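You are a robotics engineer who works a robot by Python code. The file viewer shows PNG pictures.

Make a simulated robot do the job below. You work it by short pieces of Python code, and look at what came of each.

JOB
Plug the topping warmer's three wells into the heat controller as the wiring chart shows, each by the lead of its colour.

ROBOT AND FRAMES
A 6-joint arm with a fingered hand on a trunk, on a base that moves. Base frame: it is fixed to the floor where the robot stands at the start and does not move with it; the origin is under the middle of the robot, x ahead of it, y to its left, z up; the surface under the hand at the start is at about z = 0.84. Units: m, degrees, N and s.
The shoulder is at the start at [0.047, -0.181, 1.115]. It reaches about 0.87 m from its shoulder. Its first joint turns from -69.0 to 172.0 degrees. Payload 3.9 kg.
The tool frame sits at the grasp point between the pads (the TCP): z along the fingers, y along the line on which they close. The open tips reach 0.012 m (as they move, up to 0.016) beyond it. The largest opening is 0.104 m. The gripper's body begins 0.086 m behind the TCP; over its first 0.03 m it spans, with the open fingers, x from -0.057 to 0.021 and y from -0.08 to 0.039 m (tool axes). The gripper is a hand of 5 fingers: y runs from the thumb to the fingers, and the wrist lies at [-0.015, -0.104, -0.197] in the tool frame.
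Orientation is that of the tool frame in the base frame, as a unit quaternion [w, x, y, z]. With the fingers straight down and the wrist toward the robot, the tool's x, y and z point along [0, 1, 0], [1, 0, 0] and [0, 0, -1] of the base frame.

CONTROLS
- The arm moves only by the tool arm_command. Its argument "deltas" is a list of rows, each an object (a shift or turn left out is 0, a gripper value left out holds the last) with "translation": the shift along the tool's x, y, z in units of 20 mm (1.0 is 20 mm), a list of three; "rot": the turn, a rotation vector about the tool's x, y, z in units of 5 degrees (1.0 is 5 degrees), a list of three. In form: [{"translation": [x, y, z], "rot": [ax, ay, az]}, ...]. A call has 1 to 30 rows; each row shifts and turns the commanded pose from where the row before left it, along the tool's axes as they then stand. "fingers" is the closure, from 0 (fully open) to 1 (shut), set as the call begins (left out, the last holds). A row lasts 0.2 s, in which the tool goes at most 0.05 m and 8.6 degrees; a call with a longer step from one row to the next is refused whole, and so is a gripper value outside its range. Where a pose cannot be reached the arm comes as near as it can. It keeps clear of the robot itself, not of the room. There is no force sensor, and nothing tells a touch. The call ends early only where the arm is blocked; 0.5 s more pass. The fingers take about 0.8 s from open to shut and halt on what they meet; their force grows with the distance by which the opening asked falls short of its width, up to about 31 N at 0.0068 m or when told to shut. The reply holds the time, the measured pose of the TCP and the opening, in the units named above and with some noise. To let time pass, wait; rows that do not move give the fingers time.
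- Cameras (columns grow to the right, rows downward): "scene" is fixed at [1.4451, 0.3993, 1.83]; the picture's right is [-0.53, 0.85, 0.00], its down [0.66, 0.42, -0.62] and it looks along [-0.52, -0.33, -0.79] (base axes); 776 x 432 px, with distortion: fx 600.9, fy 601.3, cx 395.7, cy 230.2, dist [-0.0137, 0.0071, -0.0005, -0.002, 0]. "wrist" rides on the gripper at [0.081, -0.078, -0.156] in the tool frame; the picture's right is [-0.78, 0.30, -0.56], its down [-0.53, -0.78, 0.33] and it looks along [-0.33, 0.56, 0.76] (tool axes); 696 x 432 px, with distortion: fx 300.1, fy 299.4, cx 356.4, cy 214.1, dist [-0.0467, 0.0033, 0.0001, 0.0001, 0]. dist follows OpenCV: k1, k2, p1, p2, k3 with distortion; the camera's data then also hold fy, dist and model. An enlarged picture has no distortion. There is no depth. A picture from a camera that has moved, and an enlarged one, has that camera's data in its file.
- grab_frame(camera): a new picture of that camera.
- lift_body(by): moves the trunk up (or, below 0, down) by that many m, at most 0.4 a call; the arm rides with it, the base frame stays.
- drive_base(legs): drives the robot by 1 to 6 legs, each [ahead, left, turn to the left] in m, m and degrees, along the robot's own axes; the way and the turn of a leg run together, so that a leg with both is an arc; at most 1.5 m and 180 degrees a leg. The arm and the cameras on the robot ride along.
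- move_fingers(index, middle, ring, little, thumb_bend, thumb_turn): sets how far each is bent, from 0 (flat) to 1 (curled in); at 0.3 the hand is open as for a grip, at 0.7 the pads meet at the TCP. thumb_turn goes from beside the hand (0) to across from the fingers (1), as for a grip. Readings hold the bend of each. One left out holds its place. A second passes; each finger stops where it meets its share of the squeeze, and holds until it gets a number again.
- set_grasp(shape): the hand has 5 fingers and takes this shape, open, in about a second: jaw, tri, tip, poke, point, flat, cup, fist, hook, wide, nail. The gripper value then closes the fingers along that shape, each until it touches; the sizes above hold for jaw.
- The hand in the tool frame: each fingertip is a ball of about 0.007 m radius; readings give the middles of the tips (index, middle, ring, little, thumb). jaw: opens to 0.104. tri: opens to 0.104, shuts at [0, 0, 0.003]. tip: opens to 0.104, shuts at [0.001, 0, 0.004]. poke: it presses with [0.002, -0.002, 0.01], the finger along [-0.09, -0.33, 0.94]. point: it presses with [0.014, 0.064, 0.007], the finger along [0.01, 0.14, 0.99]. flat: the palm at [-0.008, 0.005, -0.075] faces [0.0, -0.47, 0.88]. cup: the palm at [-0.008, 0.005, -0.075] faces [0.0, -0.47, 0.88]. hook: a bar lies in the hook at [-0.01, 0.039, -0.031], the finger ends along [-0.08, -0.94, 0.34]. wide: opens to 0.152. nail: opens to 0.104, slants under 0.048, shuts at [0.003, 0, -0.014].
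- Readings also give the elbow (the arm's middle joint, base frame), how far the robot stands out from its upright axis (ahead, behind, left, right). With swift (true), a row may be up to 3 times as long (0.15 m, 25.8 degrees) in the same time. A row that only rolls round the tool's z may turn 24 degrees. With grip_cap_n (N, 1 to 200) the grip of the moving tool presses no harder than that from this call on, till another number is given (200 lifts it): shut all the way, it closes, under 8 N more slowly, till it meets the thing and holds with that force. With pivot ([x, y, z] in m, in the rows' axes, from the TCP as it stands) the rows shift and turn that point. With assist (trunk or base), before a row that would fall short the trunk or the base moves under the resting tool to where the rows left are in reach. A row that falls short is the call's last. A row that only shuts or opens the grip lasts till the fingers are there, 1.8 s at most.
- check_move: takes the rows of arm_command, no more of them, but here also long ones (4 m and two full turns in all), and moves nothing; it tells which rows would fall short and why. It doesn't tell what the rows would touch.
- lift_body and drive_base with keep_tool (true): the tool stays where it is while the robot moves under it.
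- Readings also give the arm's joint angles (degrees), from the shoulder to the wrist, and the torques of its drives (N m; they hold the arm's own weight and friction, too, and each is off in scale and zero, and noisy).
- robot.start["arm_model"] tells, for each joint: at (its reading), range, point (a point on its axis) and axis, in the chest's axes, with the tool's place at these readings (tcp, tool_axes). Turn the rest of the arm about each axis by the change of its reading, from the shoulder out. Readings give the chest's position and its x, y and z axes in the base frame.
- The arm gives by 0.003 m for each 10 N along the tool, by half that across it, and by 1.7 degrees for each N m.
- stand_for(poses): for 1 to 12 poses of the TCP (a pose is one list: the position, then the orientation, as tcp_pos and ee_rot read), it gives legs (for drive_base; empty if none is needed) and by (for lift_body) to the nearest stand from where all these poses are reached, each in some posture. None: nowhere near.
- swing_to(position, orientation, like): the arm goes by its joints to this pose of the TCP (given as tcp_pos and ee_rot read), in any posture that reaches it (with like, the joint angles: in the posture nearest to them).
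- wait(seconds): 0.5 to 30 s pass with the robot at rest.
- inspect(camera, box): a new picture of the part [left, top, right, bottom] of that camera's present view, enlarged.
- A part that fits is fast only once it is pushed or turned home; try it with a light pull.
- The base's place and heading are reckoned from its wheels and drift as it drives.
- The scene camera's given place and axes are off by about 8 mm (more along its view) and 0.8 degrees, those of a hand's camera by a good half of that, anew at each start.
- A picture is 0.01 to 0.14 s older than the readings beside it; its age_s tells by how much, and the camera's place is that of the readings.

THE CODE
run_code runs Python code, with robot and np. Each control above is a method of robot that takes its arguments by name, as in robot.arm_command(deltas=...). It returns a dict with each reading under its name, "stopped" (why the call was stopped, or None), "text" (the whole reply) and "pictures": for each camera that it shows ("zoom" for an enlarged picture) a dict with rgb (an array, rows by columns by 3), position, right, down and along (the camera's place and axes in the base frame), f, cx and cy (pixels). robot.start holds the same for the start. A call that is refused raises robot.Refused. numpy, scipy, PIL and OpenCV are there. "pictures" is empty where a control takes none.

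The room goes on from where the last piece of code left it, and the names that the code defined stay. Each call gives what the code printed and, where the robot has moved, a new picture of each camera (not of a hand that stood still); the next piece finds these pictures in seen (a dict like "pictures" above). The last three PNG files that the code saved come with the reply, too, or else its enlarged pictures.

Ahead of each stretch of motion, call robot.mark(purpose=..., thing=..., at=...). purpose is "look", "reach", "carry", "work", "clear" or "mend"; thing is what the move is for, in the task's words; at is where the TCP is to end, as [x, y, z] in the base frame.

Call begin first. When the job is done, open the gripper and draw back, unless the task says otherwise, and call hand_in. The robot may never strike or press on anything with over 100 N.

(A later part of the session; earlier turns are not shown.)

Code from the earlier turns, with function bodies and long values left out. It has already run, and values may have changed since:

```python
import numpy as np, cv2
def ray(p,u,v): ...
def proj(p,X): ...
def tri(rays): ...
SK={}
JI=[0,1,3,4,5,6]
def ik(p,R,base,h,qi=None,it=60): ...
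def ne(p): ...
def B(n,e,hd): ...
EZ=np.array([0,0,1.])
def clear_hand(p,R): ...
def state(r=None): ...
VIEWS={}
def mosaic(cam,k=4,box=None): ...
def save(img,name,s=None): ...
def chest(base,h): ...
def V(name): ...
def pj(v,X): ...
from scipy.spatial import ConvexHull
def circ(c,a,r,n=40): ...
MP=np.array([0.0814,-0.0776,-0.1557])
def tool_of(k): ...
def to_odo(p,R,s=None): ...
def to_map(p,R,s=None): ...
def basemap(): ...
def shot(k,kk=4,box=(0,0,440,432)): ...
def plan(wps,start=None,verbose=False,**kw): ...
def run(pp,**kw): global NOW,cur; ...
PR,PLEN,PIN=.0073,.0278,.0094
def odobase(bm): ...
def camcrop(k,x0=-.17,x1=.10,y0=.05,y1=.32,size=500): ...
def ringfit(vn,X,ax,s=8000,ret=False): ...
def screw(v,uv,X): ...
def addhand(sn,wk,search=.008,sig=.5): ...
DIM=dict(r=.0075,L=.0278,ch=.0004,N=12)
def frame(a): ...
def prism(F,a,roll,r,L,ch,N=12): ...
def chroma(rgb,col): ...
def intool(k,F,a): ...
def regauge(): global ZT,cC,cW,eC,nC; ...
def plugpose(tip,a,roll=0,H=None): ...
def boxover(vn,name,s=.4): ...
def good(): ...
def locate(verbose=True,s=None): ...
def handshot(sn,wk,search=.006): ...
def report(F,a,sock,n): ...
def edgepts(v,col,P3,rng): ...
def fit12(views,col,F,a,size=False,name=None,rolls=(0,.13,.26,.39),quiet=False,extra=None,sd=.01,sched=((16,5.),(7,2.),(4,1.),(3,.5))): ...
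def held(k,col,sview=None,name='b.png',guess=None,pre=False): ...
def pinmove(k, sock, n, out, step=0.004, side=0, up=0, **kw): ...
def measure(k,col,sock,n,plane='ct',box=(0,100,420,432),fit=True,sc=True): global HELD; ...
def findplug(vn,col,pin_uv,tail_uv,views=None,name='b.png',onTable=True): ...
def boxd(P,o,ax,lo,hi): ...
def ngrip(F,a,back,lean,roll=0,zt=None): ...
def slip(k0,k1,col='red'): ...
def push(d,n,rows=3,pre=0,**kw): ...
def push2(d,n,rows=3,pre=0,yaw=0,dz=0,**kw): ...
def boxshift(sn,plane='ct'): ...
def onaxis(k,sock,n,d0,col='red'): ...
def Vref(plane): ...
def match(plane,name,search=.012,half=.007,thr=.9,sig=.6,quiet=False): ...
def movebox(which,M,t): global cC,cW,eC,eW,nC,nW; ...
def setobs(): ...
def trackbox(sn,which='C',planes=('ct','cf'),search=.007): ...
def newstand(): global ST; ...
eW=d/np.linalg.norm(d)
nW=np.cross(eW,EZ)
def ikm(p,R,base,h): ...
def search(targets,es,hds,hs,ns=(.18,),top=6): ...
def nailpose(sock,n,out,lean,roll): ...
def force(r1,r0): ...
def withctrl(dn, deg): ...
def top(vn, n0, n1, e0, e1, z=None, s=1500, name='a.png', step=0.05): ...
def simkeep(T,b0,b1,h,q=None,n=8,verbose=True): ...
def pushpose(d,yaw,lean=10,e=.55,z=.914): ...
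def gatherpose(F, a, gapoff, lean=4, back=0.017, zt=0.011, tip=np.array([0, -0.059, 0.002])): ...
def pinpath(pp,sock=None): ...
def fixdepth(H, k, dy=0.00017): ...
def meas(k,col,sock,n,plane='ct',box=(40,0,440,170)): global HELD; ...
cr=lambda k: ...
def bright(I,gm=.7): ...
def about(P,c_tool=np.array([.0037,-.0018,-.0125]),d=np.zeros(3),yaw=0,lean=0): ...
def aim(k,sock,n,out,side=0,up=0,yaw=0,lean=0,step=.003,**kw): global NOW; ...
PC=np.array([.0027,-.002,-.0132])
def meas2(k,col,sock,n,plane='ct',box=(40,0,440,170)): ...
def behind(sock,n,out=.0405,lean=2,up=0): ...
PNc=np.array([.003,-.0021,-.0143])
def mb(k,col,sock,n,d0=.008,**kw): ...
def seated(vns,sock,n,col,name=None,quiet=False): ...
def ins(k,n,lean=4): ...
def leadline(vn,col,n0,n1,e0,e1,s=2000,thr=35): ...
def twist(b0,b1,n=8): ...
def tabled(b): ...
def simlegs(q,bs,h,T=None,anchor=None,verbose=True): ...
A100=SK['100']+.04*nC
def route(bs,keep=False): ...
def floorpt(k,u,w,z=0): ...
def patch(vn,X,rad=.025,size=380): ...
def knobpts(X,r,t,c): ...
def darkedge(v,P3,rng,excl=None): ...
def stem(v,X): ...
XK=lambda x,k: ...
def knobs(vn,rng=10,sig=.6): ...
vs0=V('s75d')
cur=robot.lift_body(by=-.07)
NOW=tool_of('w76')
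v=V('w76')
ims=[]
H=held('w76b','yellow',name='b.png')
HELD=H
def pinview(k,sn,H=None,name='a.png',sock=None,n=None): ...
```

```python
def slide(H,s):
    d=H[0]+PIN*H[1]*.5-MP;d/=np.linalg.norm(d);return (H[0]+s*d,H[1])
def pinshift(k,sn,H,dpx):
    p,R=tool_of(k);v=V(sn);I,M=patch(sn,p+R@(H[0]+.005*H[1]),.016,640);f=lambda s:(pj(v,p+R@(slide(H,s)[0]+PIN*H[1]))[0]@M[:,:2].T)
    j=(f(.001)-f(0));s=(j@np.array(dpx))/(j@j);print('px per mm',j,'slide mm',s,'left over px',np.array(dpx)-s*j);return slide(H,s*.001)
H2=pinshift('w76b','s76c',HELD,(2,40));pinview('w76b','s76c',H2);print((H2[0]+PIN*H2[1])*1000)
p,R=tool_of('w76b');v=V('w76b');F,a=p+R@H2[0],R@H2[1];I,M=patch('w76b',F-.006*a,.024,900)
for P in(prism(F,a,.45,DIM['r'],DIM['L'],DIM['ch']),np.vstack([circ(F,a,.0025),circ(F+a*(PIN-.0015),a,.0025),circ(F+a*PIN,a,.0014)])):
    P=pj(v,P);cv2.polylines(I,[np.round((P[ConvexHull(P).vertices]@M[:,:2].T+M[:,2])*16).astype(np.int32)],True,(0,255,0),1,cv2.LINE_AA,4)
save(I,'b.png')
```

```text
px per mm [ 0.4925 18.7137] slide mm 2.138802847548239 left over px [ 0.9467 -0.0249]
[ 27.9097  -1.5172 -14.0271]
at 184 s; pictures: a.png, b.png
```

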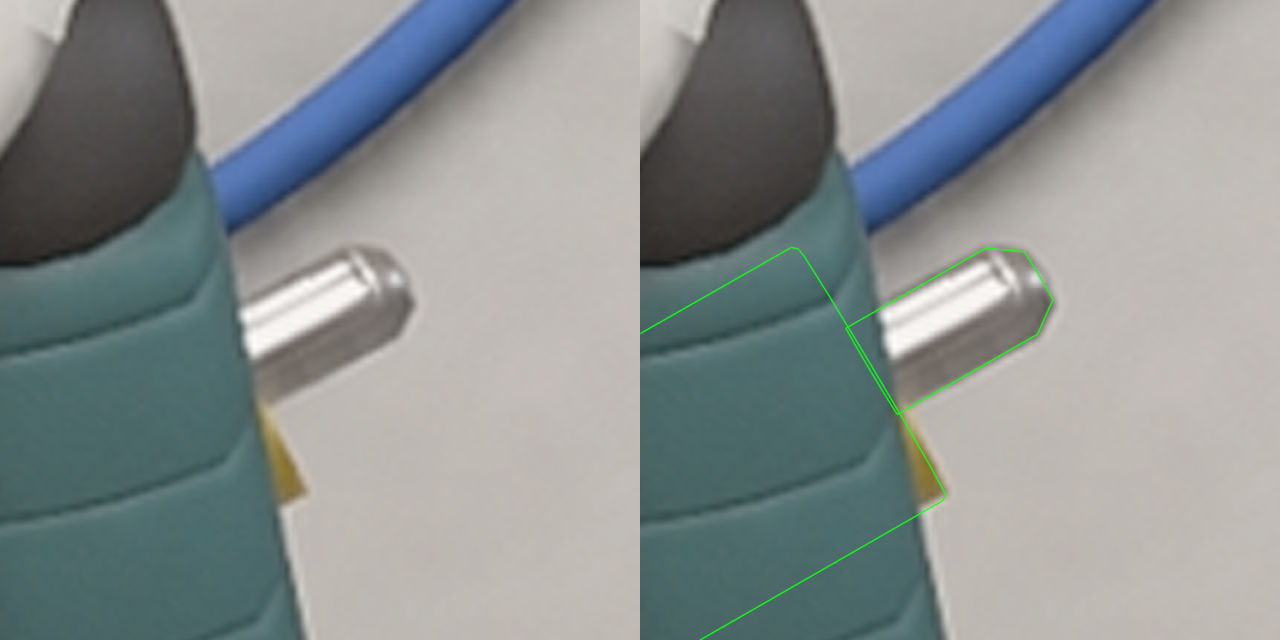

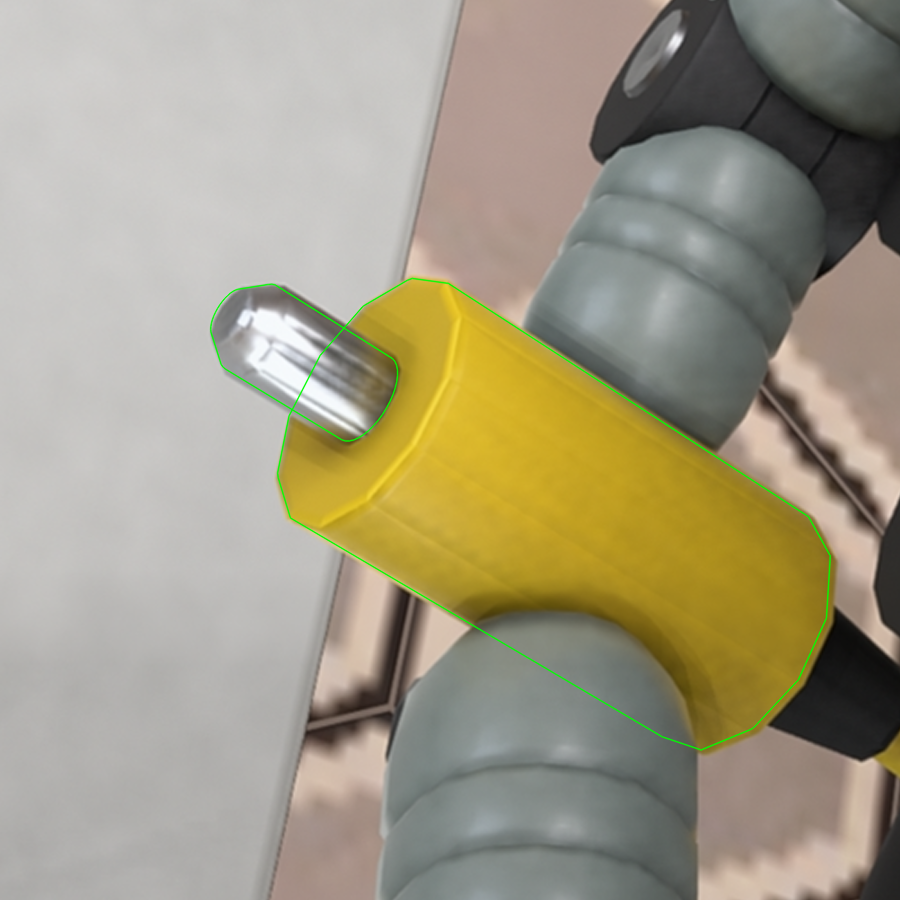

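```python
HELD=H2;BIAS={'yellow':.0021}
T1=plugpose(SK['butter']+.009*nW,-nW+np.tan(np.radians(4))*EZ);print(ne(T1[0]),T1[1][2,0])
for b in((1.42,-.16,134),(1.41,-.15,135),(1.41,-.14,137)):
    print(b,[np.round(ik(*T_,B(*b),.10,state()[4])[0][JI]).tolist() for T_ in [T1]+ins('butter',nW,3)[:2]]);simlegs(state()[4],[basemap(),B(*b)],state()[3],None,A100)
```

```text
[0.9882 0.4277 0.8634] -0.028409584503364674
(1.42, -0.16, 134) [[55.0, 2.0, 42.0, -34.0, -84.0, 73.0], [48.0, 3.0, 54.0, -31.0, -83.0, 69.0], [52.0, 3.0, 47.0, -31.0, -78.0, 73.0]]
  to [ 1.42 -0.16] 134 tcp [1.01  0.383 0.959] 153 err,marg,arm,hand,body,table,lead,J4 [0, 99, (0.192, 'warmer'), (0.0691, 'warmer', 11), 14.4, 0.036, 0.425, 67, 67] [ 42.  -1.  67. -35. -92.  66.]
(1.41, -0.15, 135) [[50.0, 3.0, 50.0, -33.0, -87.0, 71.0], [44.0, 4.0, 61.0, -30.0, -86.0, 69.0], [47.0, 3.0, 55.0, -31.0, -81.0, 72.0]]
  to [ 1.41 -0.15] 135 tcp [0.99  0.386 0.959] 154 err,marg,arm,hand,body,table,lead,J4 [0, 99, (0.183, 'knobs'), (0.0551, 'warmer', 11), 14.4, 0.026, 0.425, 67, 67] [ 42.  -1.  67. -35. -92.  66.]
(1.41, -0.14, 137) [[47.0, 4.0, 55.0, -33.0, -90.0, 71.0], [42.0, 6.0, 65.0, -30.0, -88.0, 69.0], [45.0, 5.0, 59.0, -30.0, -84.0, 72.0]]
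  to [ 1.41 -0.14] 137 tcp [0.972 0.381 0.959] 156 err,marg,arm,hand,body,table,lead,J4 [0, 99, (0.176, 'knobs'), (0.0453, 'warmer', 11), 14.4, 0.026, 0.425, 67, 67] [ 42.  -1.  67. -35. -92.  66.]
at 184 s; pictures: none, as the robot has not moved
```

```python
route([B(1.425,-.16,134)]);print(cur['stopped'],cur['opening'])
cur=robot.lift_body(by=-.05);print(cur['stopped'],ne(to_map(*state()[:2])[0]),state()[3])
def loc(k,search=.004,box=(60,0,400,160),planes=''):
    global NOW
    shot(k,5,box)
    for pl in planes.split(): match(pl,k,search=search,half=.006,thr=.9)
    handshot('s'+k[1:],k,search=search);locate(False);knobs(k,rng=6);locate()
loc('w77',.012);NOW=tool_of('w77');print(ne(np.r_[basemap()[:2],0]),basemap()[2],ne(NOW[0]))
shot('w77b',6,(290,205,420,340));H=slide(held('w77b','yellow',name='b.png'),BIAS['yellow']);pinview('w77b','s77c',H)
VIEWS['s77b']=mosaic('scene',3,(150,150,540,432));save(VIEWS['s77b'],'c.png')
```

```text
legs [[ 0.082 -0.132  1.015]]
{'stopped': None, 'time_s': 185.6, 'tcp_pos': [1.0905, 0.0023, 0.9431], 'ee_rot': [-0.022, 0.213, 0.977, 0.008], 'opening': 0.0096, 'bend': [0.74, 1.0, 1.0, 1.0, 0.5, 1.0], 'joint angles': [42.2, -0.7, 0.0, 67.5, -34.7, -91.5, 65.5], 'robot x, y, heading': [1.2983, -0.6458, 135.8], 'chest position': [1.3161, -0.6597, 1.2708]}
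tips [[0.004, 0.0111, -0.0135], [-0.0083, -0.002, -0.0583], [-0.025, -0.0041, -0.0647], [-0.0377, -0.0046, -0.0712], [0.0021, -0.0145, -0.0151]]
[]
base ne [ 1.4214 -0.1544  0.    ] 133.8852909889037 tcp ne [1.0104 0.3934 0.9429] reading [1.013  0.3901 0.9432]
None 0.0096
None [1.0124 0.389  0.894 ] 0.10289999999999999
knobs w77 {}
{'s77': [0.1, 0.1, 0.1, 0.0]} stand [4.35, 2.85, 0.02, -0.0, -0.0, -1.84] noise [0.02, -0.01, -0.04, 0.0, -0.0, -0.0]
[ 1.4225 -0.1561  0.    ] 133.95921763701472 [1.0135 0.3875 0.8935]
yellow front ne [0.9948 0.3871 0.9092] yaw 156.4 pitch 7.9 roll 27 r 0.00740 L 0.02790 cost 0.194 [336] [ 0. -0.]
   w77b in tool: pin tip [ 28.6795  -2.5035 -15.6597] centre [  5.4032  -1.359  -13.5473] lean -5.2 yaw -2.8 tips mid [  3.05  -1.7  -14.3 ]
at 187 s; pictures: scene, wrist, b.png, a.png, c.png
```

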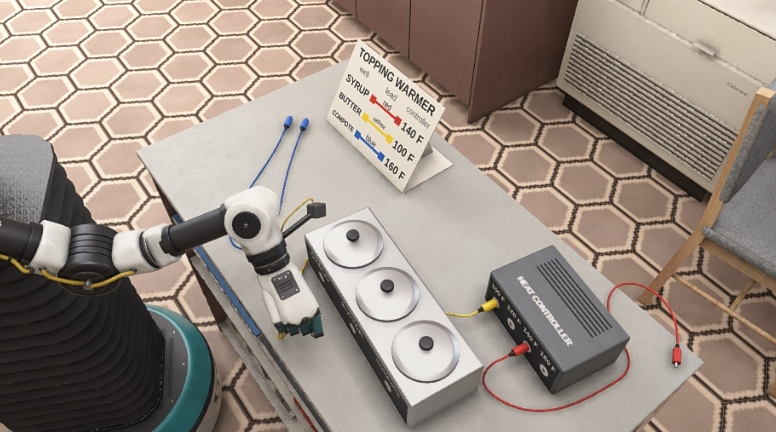

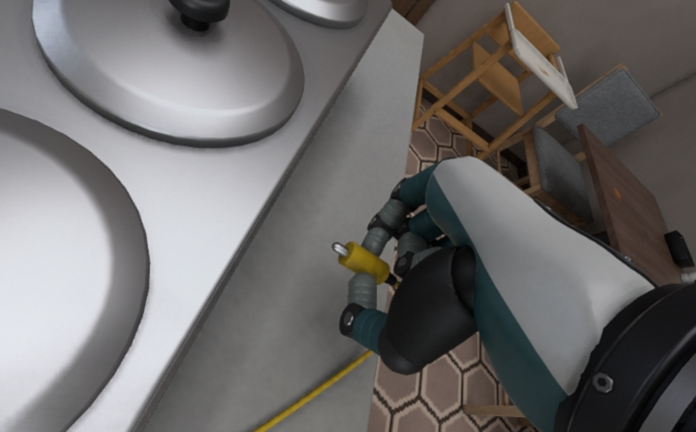

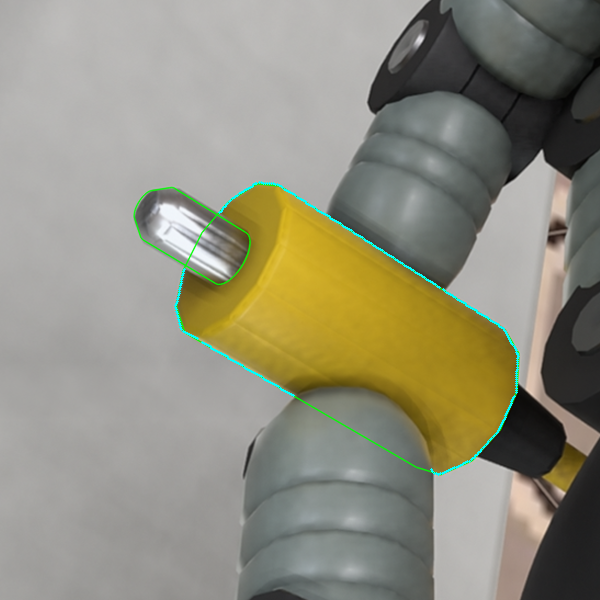

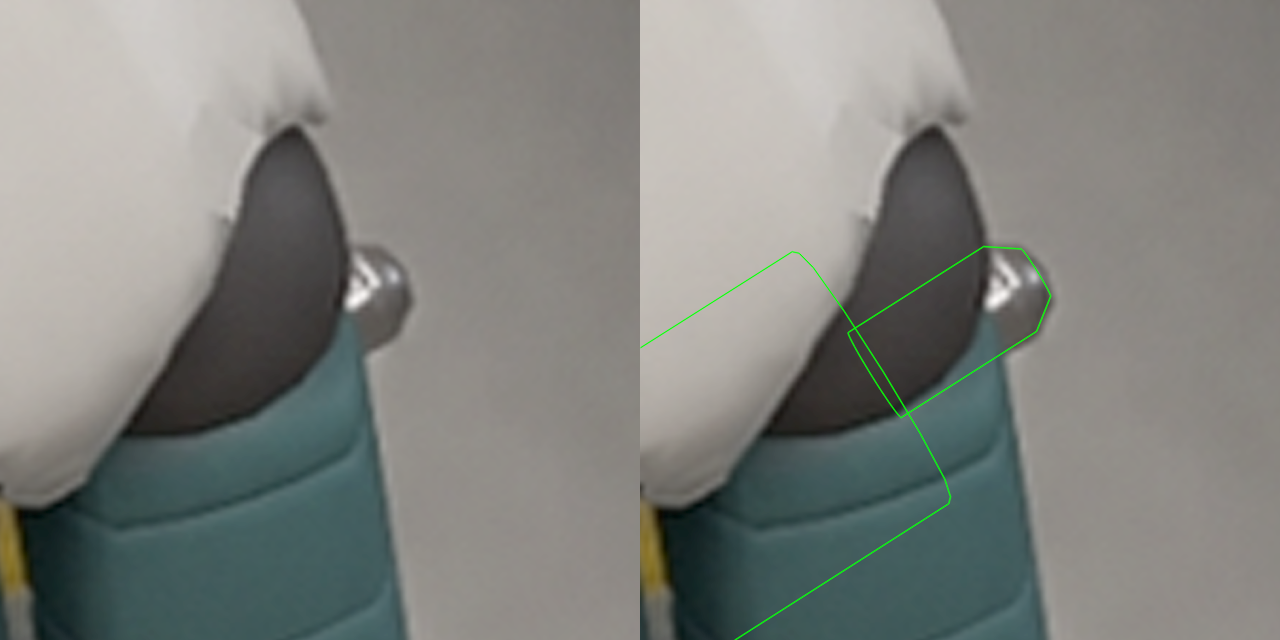

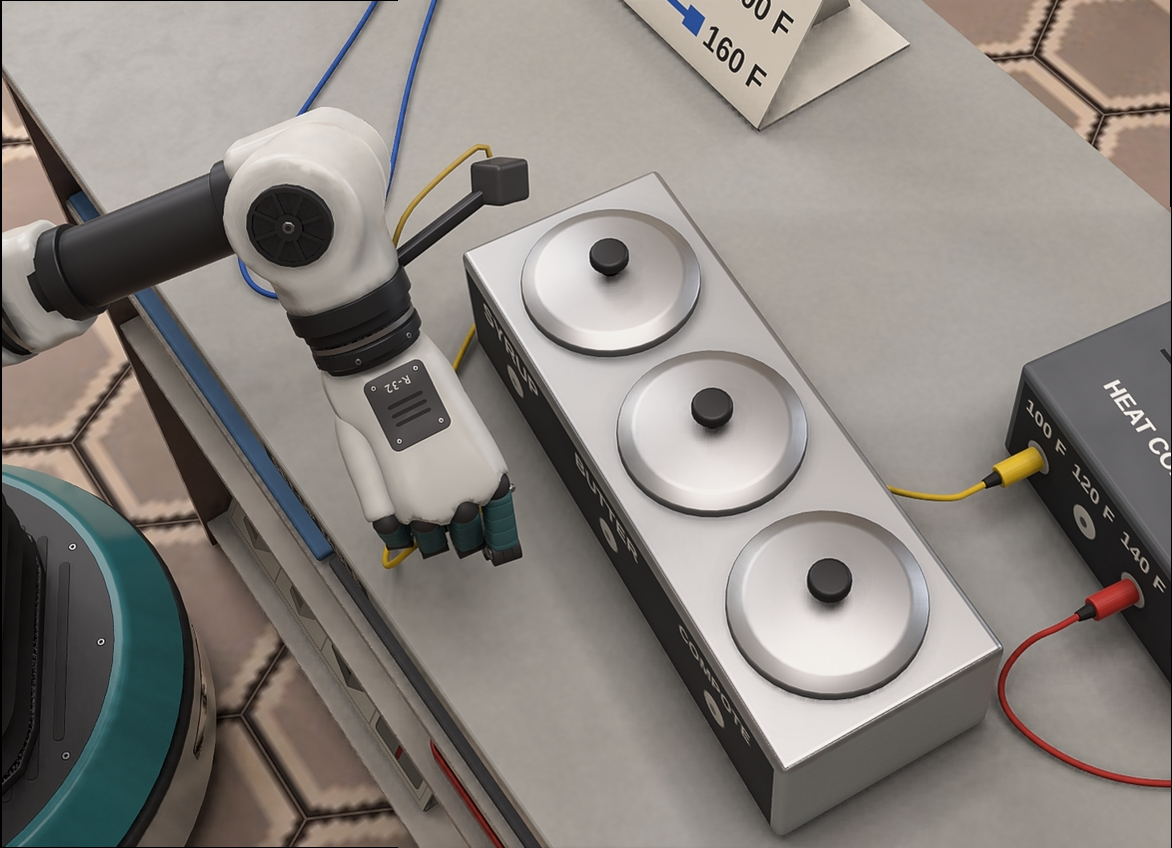

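```python
HELD=H
T1=plugpose(SK['butter']+.008*nW,-nW+np.tan(np.radians(3.5))*EZ);print(ne(T1[0]),T1[1][2,0])
pp=plan([(T1[0]+.010*nW-.008*eW+[0,0,.004],T1[1],.015),(T1[0],T1[1],.007)]);run(pp);r_free=cur
loc('w78');p,R=tool_of('w78');print('tool vs commanded',(p-NOW[0])*1000);report(p+R@HELD[0],R@HELD[1],SK['butter'],nW)
shot('w78b',6,(290,205,420,340));H=slide(held('w78b','yellow',name='b.png'),BIAS['yellow']);report(p+R@H[0],R@H[1],SK['butter'],nW);pinview('w78b','s78c',H,sock=SK['butter'],n=nW);save(VIEWS['w78'],'c.png',.7)
```

```text
[0.9873 0.4278 0.8635] -0.02948938213380595
rows 5 err,marg,arm,hand,dq [0, 23, (0.087, 'warmer', 5), (0.0153, 'warmer', 13, 5), 7] end q [ 55.   2.  40. -35. -83.  73.]
check: every row is in reach
{'stopped': None, 'time_s': 188.4, 'tcp_pos': [1.0781, 0.0488, 0.8639], 'ee_rot': [0.013, 0.243, 0.97, -0.004], 'opening': 0.0096, 'bend': [0.74, 1.0, 1.0, 1.0, 0.5, 1.0], 'joint angles': [54.7, 1.6, 0.0, 41.1, -34.9, -83.4, 73.5], 'robot x, y, heading': [1.2983, -0.646, 135.8], 'chest position': [1.3114, -0.6552, 1.2233]}
tips [[0.004, 0.0111, -0.0135], [-0.0083, -0.002, -0.0583], [-0.025, -0.0041, -0.0647], [-0.0377, -0.0046, -0.0712], [0.0021, -0.0145, -0.0151]]
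torques [14.12, -0.42, -0.05, 7.35, -1.36, 0.02, -0.06]
miss mm [-0.7075  0.4767  0.3792] [ 0.1425  0.071  -0.0174]
knobs w78 {'butter': (29, [1.01, -0.29], 0.76)}
{'w78': (1, 6.12), 's77': [0.2, 0.1, 0.2, 0.1], 's78': [0.1, 0.3, 0.5, 0.7]} stand [3.33, 2.45, -0.15, 0.01, 0.02, -1.72] noise [-0.31, 0.03, 0.19, 0.04, -0.14, 0.05]
tool vs commanded [-0.1071  1.7383 -1.0067]
PIN TIP vs socket: out 7.18 side 1.49 up -0.86 mm; yaw 0.0 pitch 3.8
yellow front ne [0.9661 0.43   0.878 ] yaw 153.0 pitch 4.5 roll 27 r 0.00740 L 0.02790 cost 0.182 [149] [ 0. -0.]
   w78b in tool: pin tip [ 29.2918  -3.064  -16.8785] centre [  6.0446  -1.8739 -14.4883] lean -5.9 yaw -2.9 tips mid [  3.05  -1.7  -14.3 ]
PIN TIP vs socket: out 6.51 side 0.96 up 0.34 mm; yaw 0.2 pitch 4.5
at 188 s; pictures: scene, wrist, b.png, a.png, c.png
```

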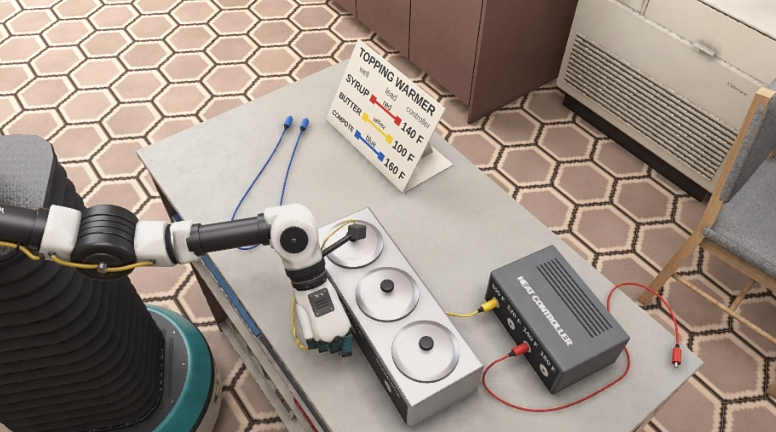

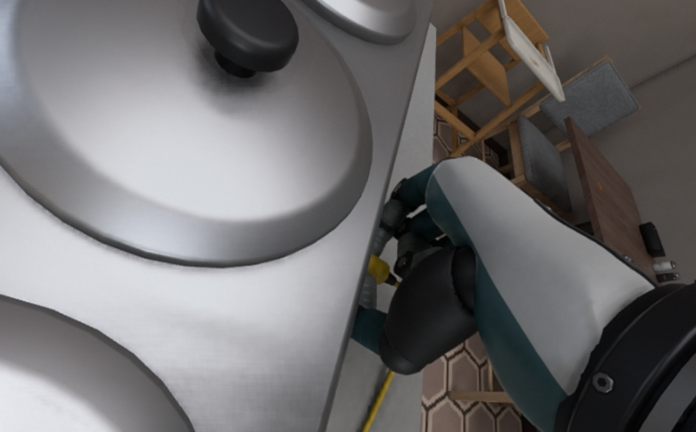

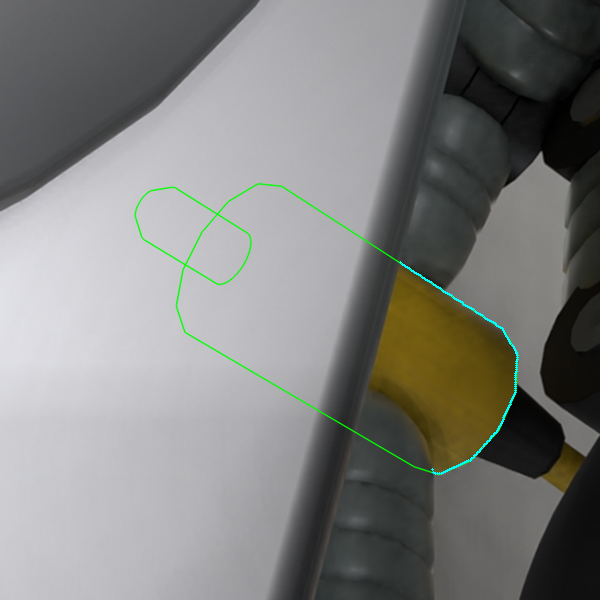

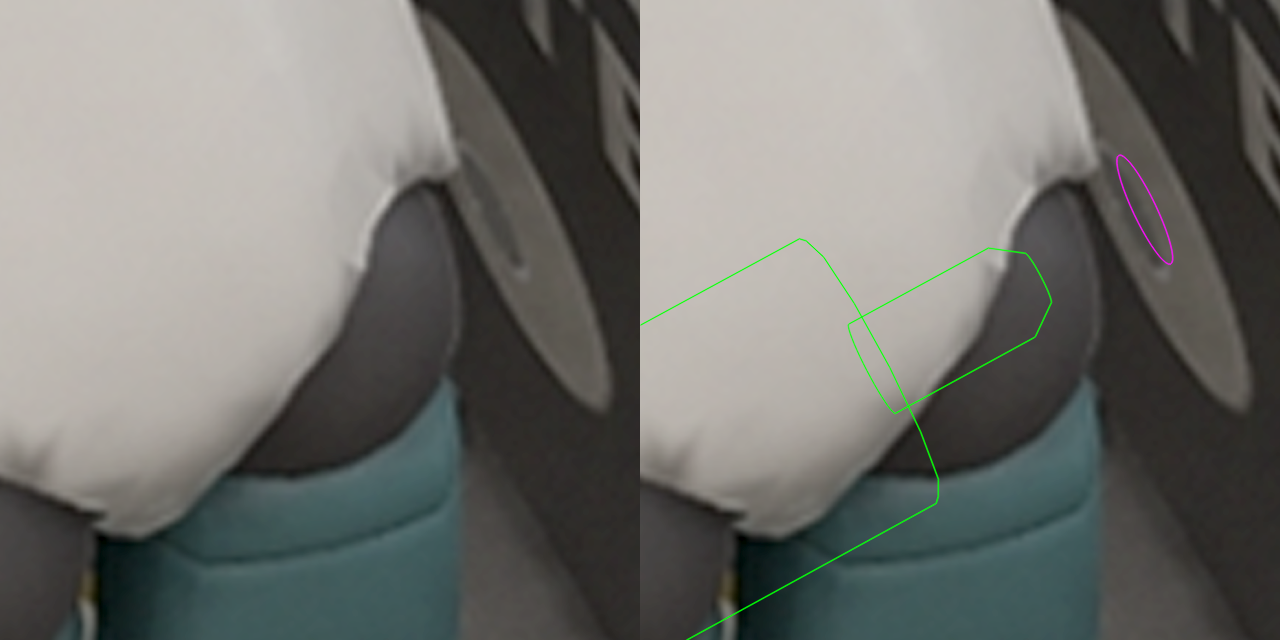

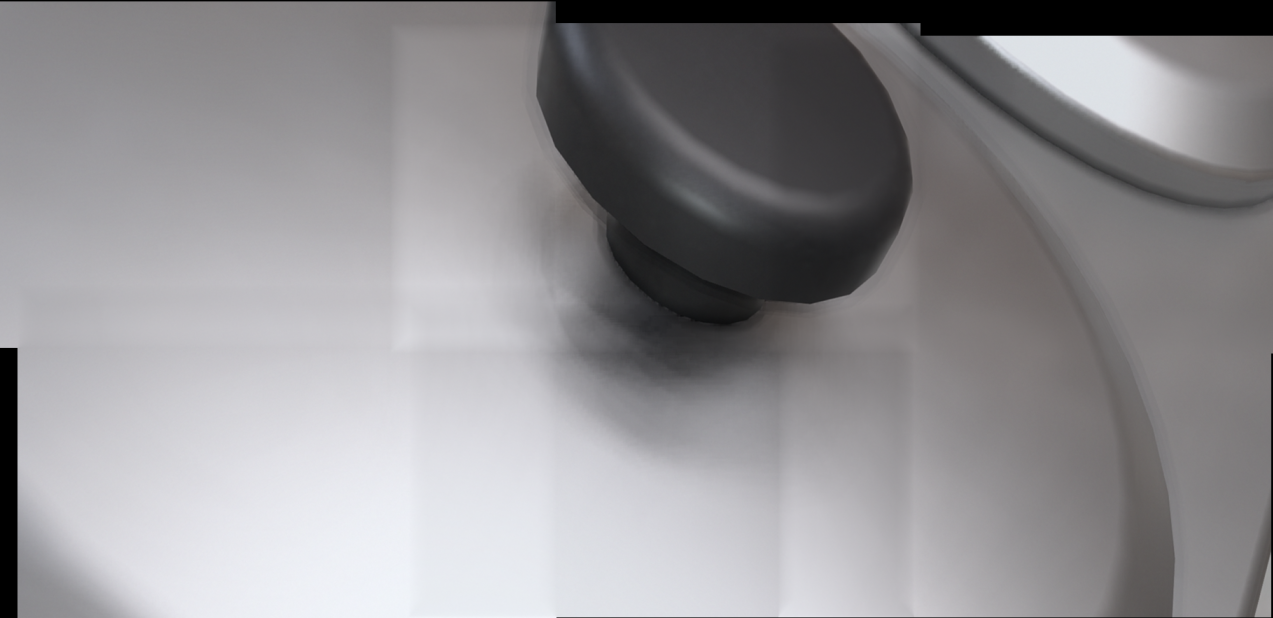

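```python
slip('w77b','w78b','yellow')
robot.mark(purpose='work',thing='yellow plug into BUTTER',at=to_odo(*nailpose(SK['butter'],nW,.02,2,0))[0].tolist())
aim('w78',SK['butter'],nW,.002,step=.002)
def chk2(k,sock,n,col,ref=None,**kw):
    loc(k,**kw);p,R=tool_of(k);shot(k+'b',6,(290,205,420,340));print('tool vs commanded',(p-NOW[0])*1000,'force',force(cur,r_free),'tips',cur['fingertips'][0],cur['fingertips'][4]);report(p+R@HELD[0],R@HELD[1],sock,n)
    if ref: save(bright(np.hstack([cr(ref),cr(k+'b')])),'a.png')
chk2('w79',SK['butter'],nW,'yellow','w78b')
```

```text
rear moved in hand: along -0.27 mm, across 0.02 mm, score 0.81
move out/side/up mm -5.178931376437069 -1.485675688834283 0.8611486114634692 [(0.0097, 'warmer', 13), (0.0239, 'lids', 3)]
{'stopped': None, 'time_s': 189.3, 'tcp_pos': [1.0723, 0.0496, 0.8642], 'ee_rot': [0.013, 0.243, 0.97, -0.004], 'opening': 0.0096, 'bend': [0.74, 1.0, 1.0, 1.0, 0.5, 1.0], 'joint angles': [55.7, 1.2, 0.0, 39.2, -35.2, -82.8, 74.2], 'robot x, y, heading': [1.2983, -0.646, 135.8], 'chest position': [1.3114, -0.6553, 1.2233]}
tips [[0.004, 0.0111, -0.0135], [-0.0083, -0.002, -0.0583], [-0.025, -0.0041, -0.0647], [-0.0377, -0.0046, -0.0712], [0.0021, -0.0145, -0.0151]]
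torques [14.44, -0.63, -0.09, 7.26, -1.33, 0.12, 0.03]
miss mm [-1.5794 -1.3689  0.5179] [ 0.0698 -0.19    0.0539]
knobs w79 {'butter': (25, [0.37, -0.19], 0.39)}
{'w78': (1, 6.2), 'w79': (1, 1.12), 's77': [0.1, 0.1, 0.2, 0.1], 's78': [0.1, 0.2, 0.4, 0.7], 's79': [0.1, 0.2, 0.3, 0.2]} stand [3.58, 2.54, -0.25, 0.02, 0.03, -1.76] noise [-0.04, 0.11, 0.42, 0.0, -0.05, 0.03]
tool vs commanded [-0.2012 -1.0548 -0.0248] force [-0.7  0.5 -0.3] tips [0.004, 0.0111, -0.0135] [0.0021, -0.0145, -0.0151]
PIN TIP vs socket: out 2.29 side -1.02 up -0.04 mm; yaw 0.0 pitch 3.8
at 189 s; pictures: scene, wrist, a.png
```

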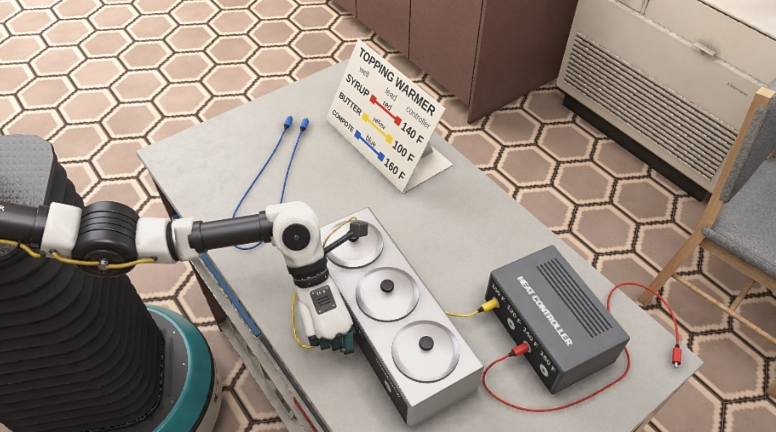

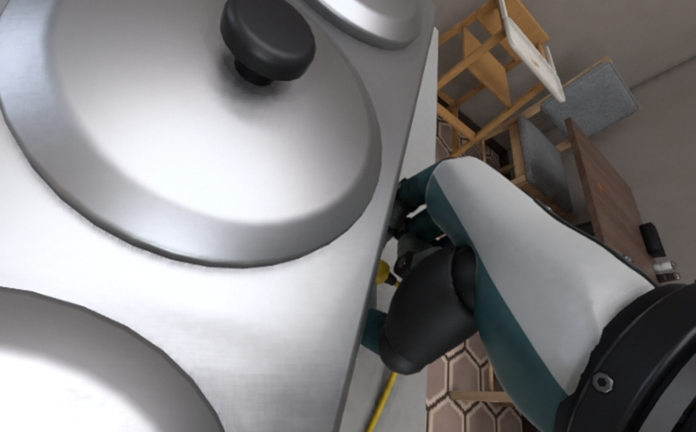

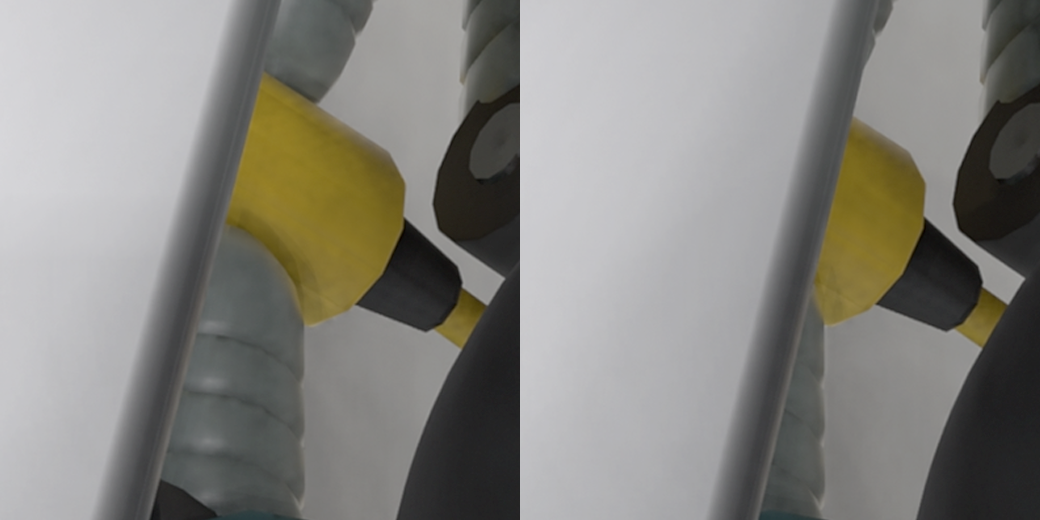

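```python
aim('w79',SK['butter'],nW,-.0022,side=-.0002,up=.0001,step=.0015)
chk2('w80',SK['butter'],nW,'yellow','w79b')
```

```text
move out/side/up mm -4.493558626388923 0.8224844484173832 0.14357877827042564 [(0.0055, 'warmer', 13), (0.0199, 'lids', 3)]
{'stopped': None, 'time_s': 190.4, 'tcp_pos': [1.0693, 0.0515, 0.865], 'ee_rot': [0.013, 0.243, 0.97, -0.004], 'opening': 0.0096, 'bend': [0.74, 1.0, 1.0, 1.0, 0.5, 1.0], 'joint angles': [57.1, 1.1, 0.0, 36.5, -35.4, -81.9, 75.0], 'robot x, y, heading': [1.2984, -0.646, 135.8], 'chest position': [1.3121, -0.6559, 1.2219]}
tips [[0.0027, 0.0107, -0.0142], [-0.0083, -0.002, -0.0583], [-0.025, -0.0041, -0.0647], [-0.0377, -0.0046, -0.0712], [0.0021, -0.0145, -0.0151]]
torques [15.1, -1.93, -0.84, 7.69, -1.16, 0.63, 0.1]
miss mm [-0.6164 -1.1103  1.0378] [ 0.053  -0.1246  0.0559]
knobs w80 {'butter': (43, [0.13, 0.08], 0.6)}
{'w80': (1, 0.75), 's77': [0.1, 0.1, 0.2, 0.1], 's78': [0.1, 0.2, 0.4, 0.7], 's79': [0.1, 0.2, 0.3, 0.2], 's80': [0.2, 0.1, 0.1, 0.3]} stand [3.7, 2.64, -0.25, 0.03, 0.04, -1.78] noise [0.01, -0.05, 0.15, 0.02, -0.05, 0.04]
tool vs commanded [ 0.4924 -0.5015  0.1592] force [-3.4  0.3 -0.3] tips [0.0027, 0.0107, -0.0142] [0.0021, -0.0145, -0.0151]
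PIN TIP vs socket: out -1.54 side -0.39 up 0.24 mm; yaw -0.0 pitch 3.7
at 190 s; pictures: scene, wrist, a.png
```

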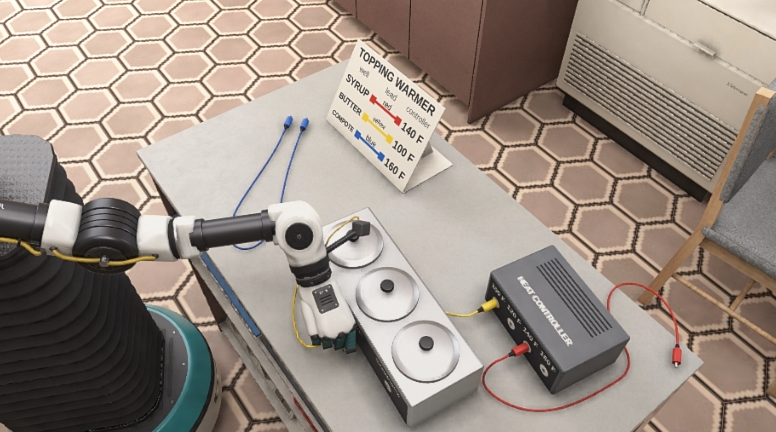

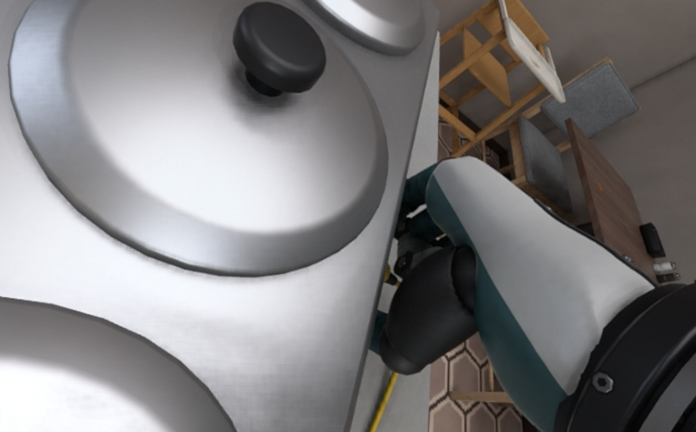

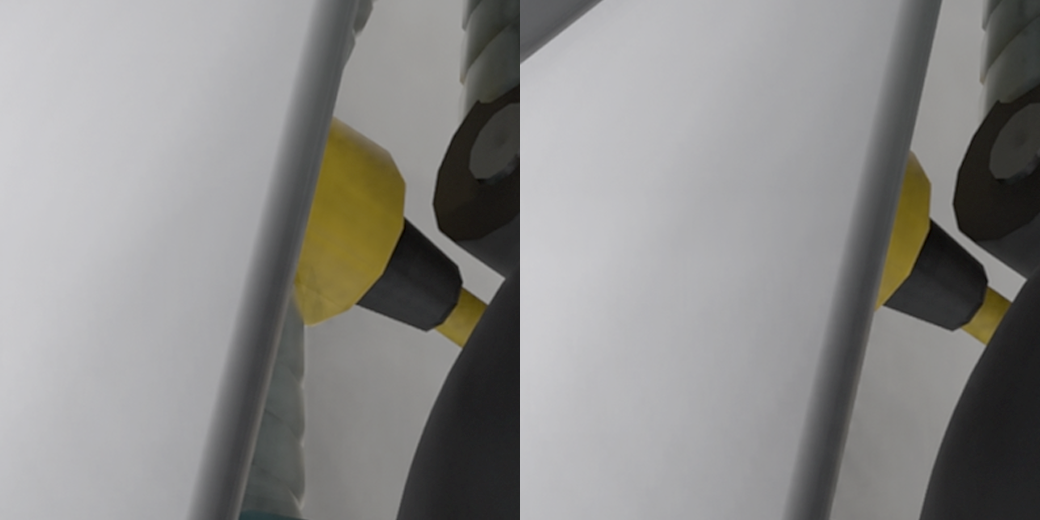

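```python
def feed(k,sock,n,tot=.0098,lean=9):
    global PC
    P=tool_of(k);T=np.array(cur['fingertips']);m=(T[0]+T[4])/2;PC=HELD[0]+HELD[1]*((m-HELD[0])@HELD[1]);e_=np.cross(EZ,n);d=P[0]+P[1]@PC-sock;print('pinch out/side/up',d@n*1000,d@e_*1000,d[2]*1000)
    up=-d[2]*.9;sd=-(d@e_)*.8
    pp=[P]+[about(P,PC,-n*a_*tot+up*f_*EZ+sd*f_*e_,0,l_*lean) for a_,f_,l_ in((.12,.35,.17),(.26,.75,.35),(.43,1,.55),(.62,1,.73),(.81,1,.88),(1,1,1))]
    print([clear_hand(*x)[0] for x in pp]);run(pp)
feed('w80',SK['butter'],nW)
def mw(k,col,sock,n,d0,**kw):
    loc(k,**kw);shot(k+'b',6,(290,205,420,340));p,R=tool_of(k);e_=np.cross(EZ,n)
    for nm,c in(('PC',PC),('PNc',PNc)):d=p+R@c-sock;print(nm,np.round([d@n*1000,d@e_*1000,d[2]*1000],2),end=' ')
    print('tool vs commanded',(p-NOW[0])*1000,'force',force(cur,r_free));save(bright(VIEWS[k+'b']['rgb']),'b.png')
    try:save(bright(onaxis(k+'b',sock,n,d0,col)),'a.png')
    except Exception as ex:print('no fit',ex)
mw('w81','yellow',SK['butter'],nW,.0055)
```

```text
pinch out/side/up 23.75654117602817 -0.4031024756843354 -1.4031122134193774
[(0.0061, 'warmer', 13), (0.0066, 'warmer', 13), (0.0069, 'warmer', 13), (0.0071, 'warmer', 13), (0.0069, 'warmer', 13), (0.0057, 'warmer', 11), (0.0039, 'warmer', 11)]
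{'stopped': None, 'time_s': 192.1, 'tcp_pos': [1.0597, 0.059, 0.8641], 'ee_rot': [-0.063, 0.242, 0.968, 0.014], 'opening': 0.0089, 'bend': [0.75, 1.0, 1.0, 1.0, 0.5, 1.0], 'joint angles': [52.2, 1.7, 0.0, 45.7, -32.6, -78.4, 77.3], 'robot x, y, heading': [1.2983, -0.646, 135.8], 'chest position': [1.312, -0.6559, 1.2219]}
tips [[0.004, 0.0095, -0.0134], [-0.0083, -0.002, -0.0583], [-0.025, -0.0041, -0.0647], [-0.0377, -0.0046, -0.0712], [0.0005, -0.012, -0.0159]]
torques [15.5, -1.95, -0.2, 8.26, -0.95, 0.96, 0.13]
miss mm [-0.2963  1.5354 -1.0023] [ 0.0107 -0.0967  0.1252]
knobs w81 {'butter': (48, [-0.82, 0.18], 0.58)}
{'s77': [0.1, 0.1, 0.2, 0.0], 's78': [0.1, 0.2, 0.3, 0.6], 's79': [0.2, 0.1, 0.2, 0.2], 's80': [0.2, 0.2, 0.1, 0.3], 's81': [0.3, 0.3, 0.5, 0.5]} stand [4.02, 2.74, -0.21, 0.02, 0.02, -1.86] noise [0.07, -0.08, -0.84, -0.08, 0.21, -0.03]
PC [14.04  1.   -1.09] PNc [14.03 -0.77  1.59] tool vs commanded [ 0.6285  0.8802 -0.9443] force [-5.2  0.5 -0.2]
w81b depth mm 4.51 side 0.89 81
at 192 s; pictures: scene, wrist, b.png, a.png
```

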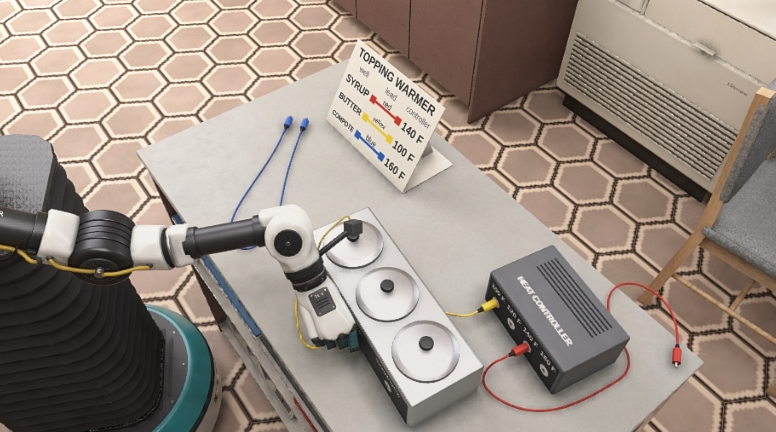

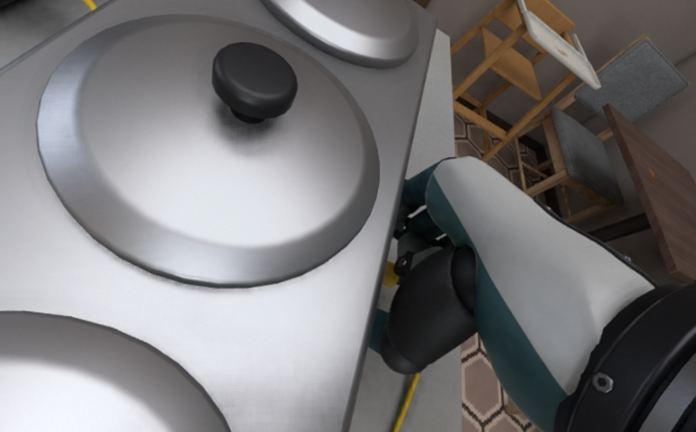

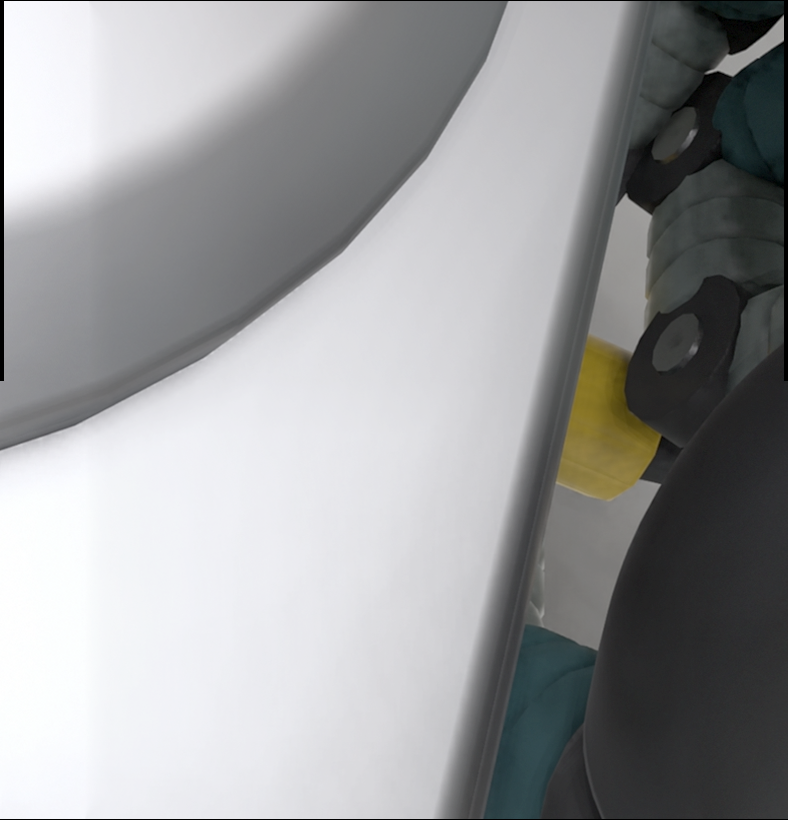

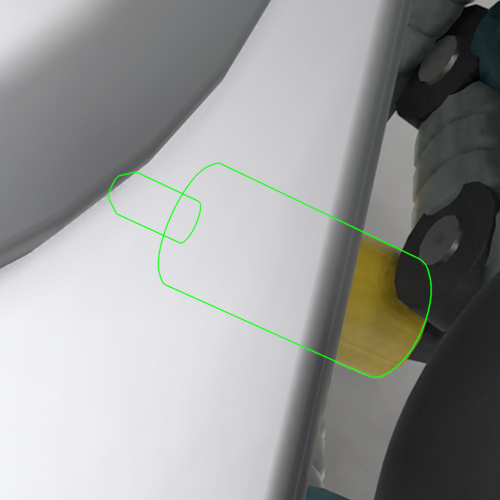

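```python
P=NOW;pp=[P,P,about(P,PC,-nW*.0012-.0003*eW+[0,0,.0003],0,1),about(P,PC,-nW*.0024-.0006*eW+[0,0,.0006],0,2)];print([clear_hand(*x)[0] for x in pp]);run(pp,fingers=1.0,grip_cap_n=11)
mw('w82','yellow',SK['butter'],nW,.0055)
```

```text
[(0.0039, 'warmer', 11), (0.0039, 'warmer', 11), (0.0029, 'warmer', 11), (0.0018, 'warmer', 11)]
{'stopped': None, 'time_s': 192.9, 'tcp_pos': [1.0589, 0.0583, 0.8649], 'ee_rot': [-0.077, 0.242, 0.967, 0.017], 'opening': 0.0075, 'bend': [0.75, 1.0, 1.0, 1.0, 0.5, 1.0], 'joint angles': [50.8, 1.8, 0.0, 48.2, -32.1, -77.9, 77.5], 'robot x, y, heading': [1.2984, -0.646, 135.8], 'chest position': [1.3116, -0.6557, 1.2237]}
tips [[0.0056, 0.0099, -0.014], [-0.0083, -0.002, -0.0583], [-0.025, -0.0041, -0.0647], [-0.0377, -0.0046, -0.0712], [0.0005, -0.012, -0.0159]]
torques [15.69, -2.31, -0.89, 9.11, -0.86, 1.44, 0.02]
miss mm [ 1.6605 -0.018  -0.6151] [-0.2282 -0.3978  0.0303]
knobs w82 {'butter': (46, [0.15, -0.82], 0.62)}
{'s78': [0.1, 0.2, 0.3, 0.6], 's79': [0.2, 0.1, 0.2, 0.2], 's80': [0.2, 0.2, 0.1, 0.3], 's81': [0.2, 0.3, 0.6, 0.5], 's82': [0.2, 0.2, 0.4, 0.1]} stand [4.13, 3.0, -0.41, 0.02, 0.01, -1.89] noise [-0.86, -0.35, 1.01, -0.04, 0.07, -0.07]
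PC [14.48  0.78 -0.27] PNc [14.56 -0.98  2.41] tool vs commanded [ 3.3537 -0.1105 -0.7272] force [-6.8 -0.1  0.6]
w82b depth mm 4.19 side 1.48 91
at 193 s; pictures: scene, wrist, b.png, a.png
```

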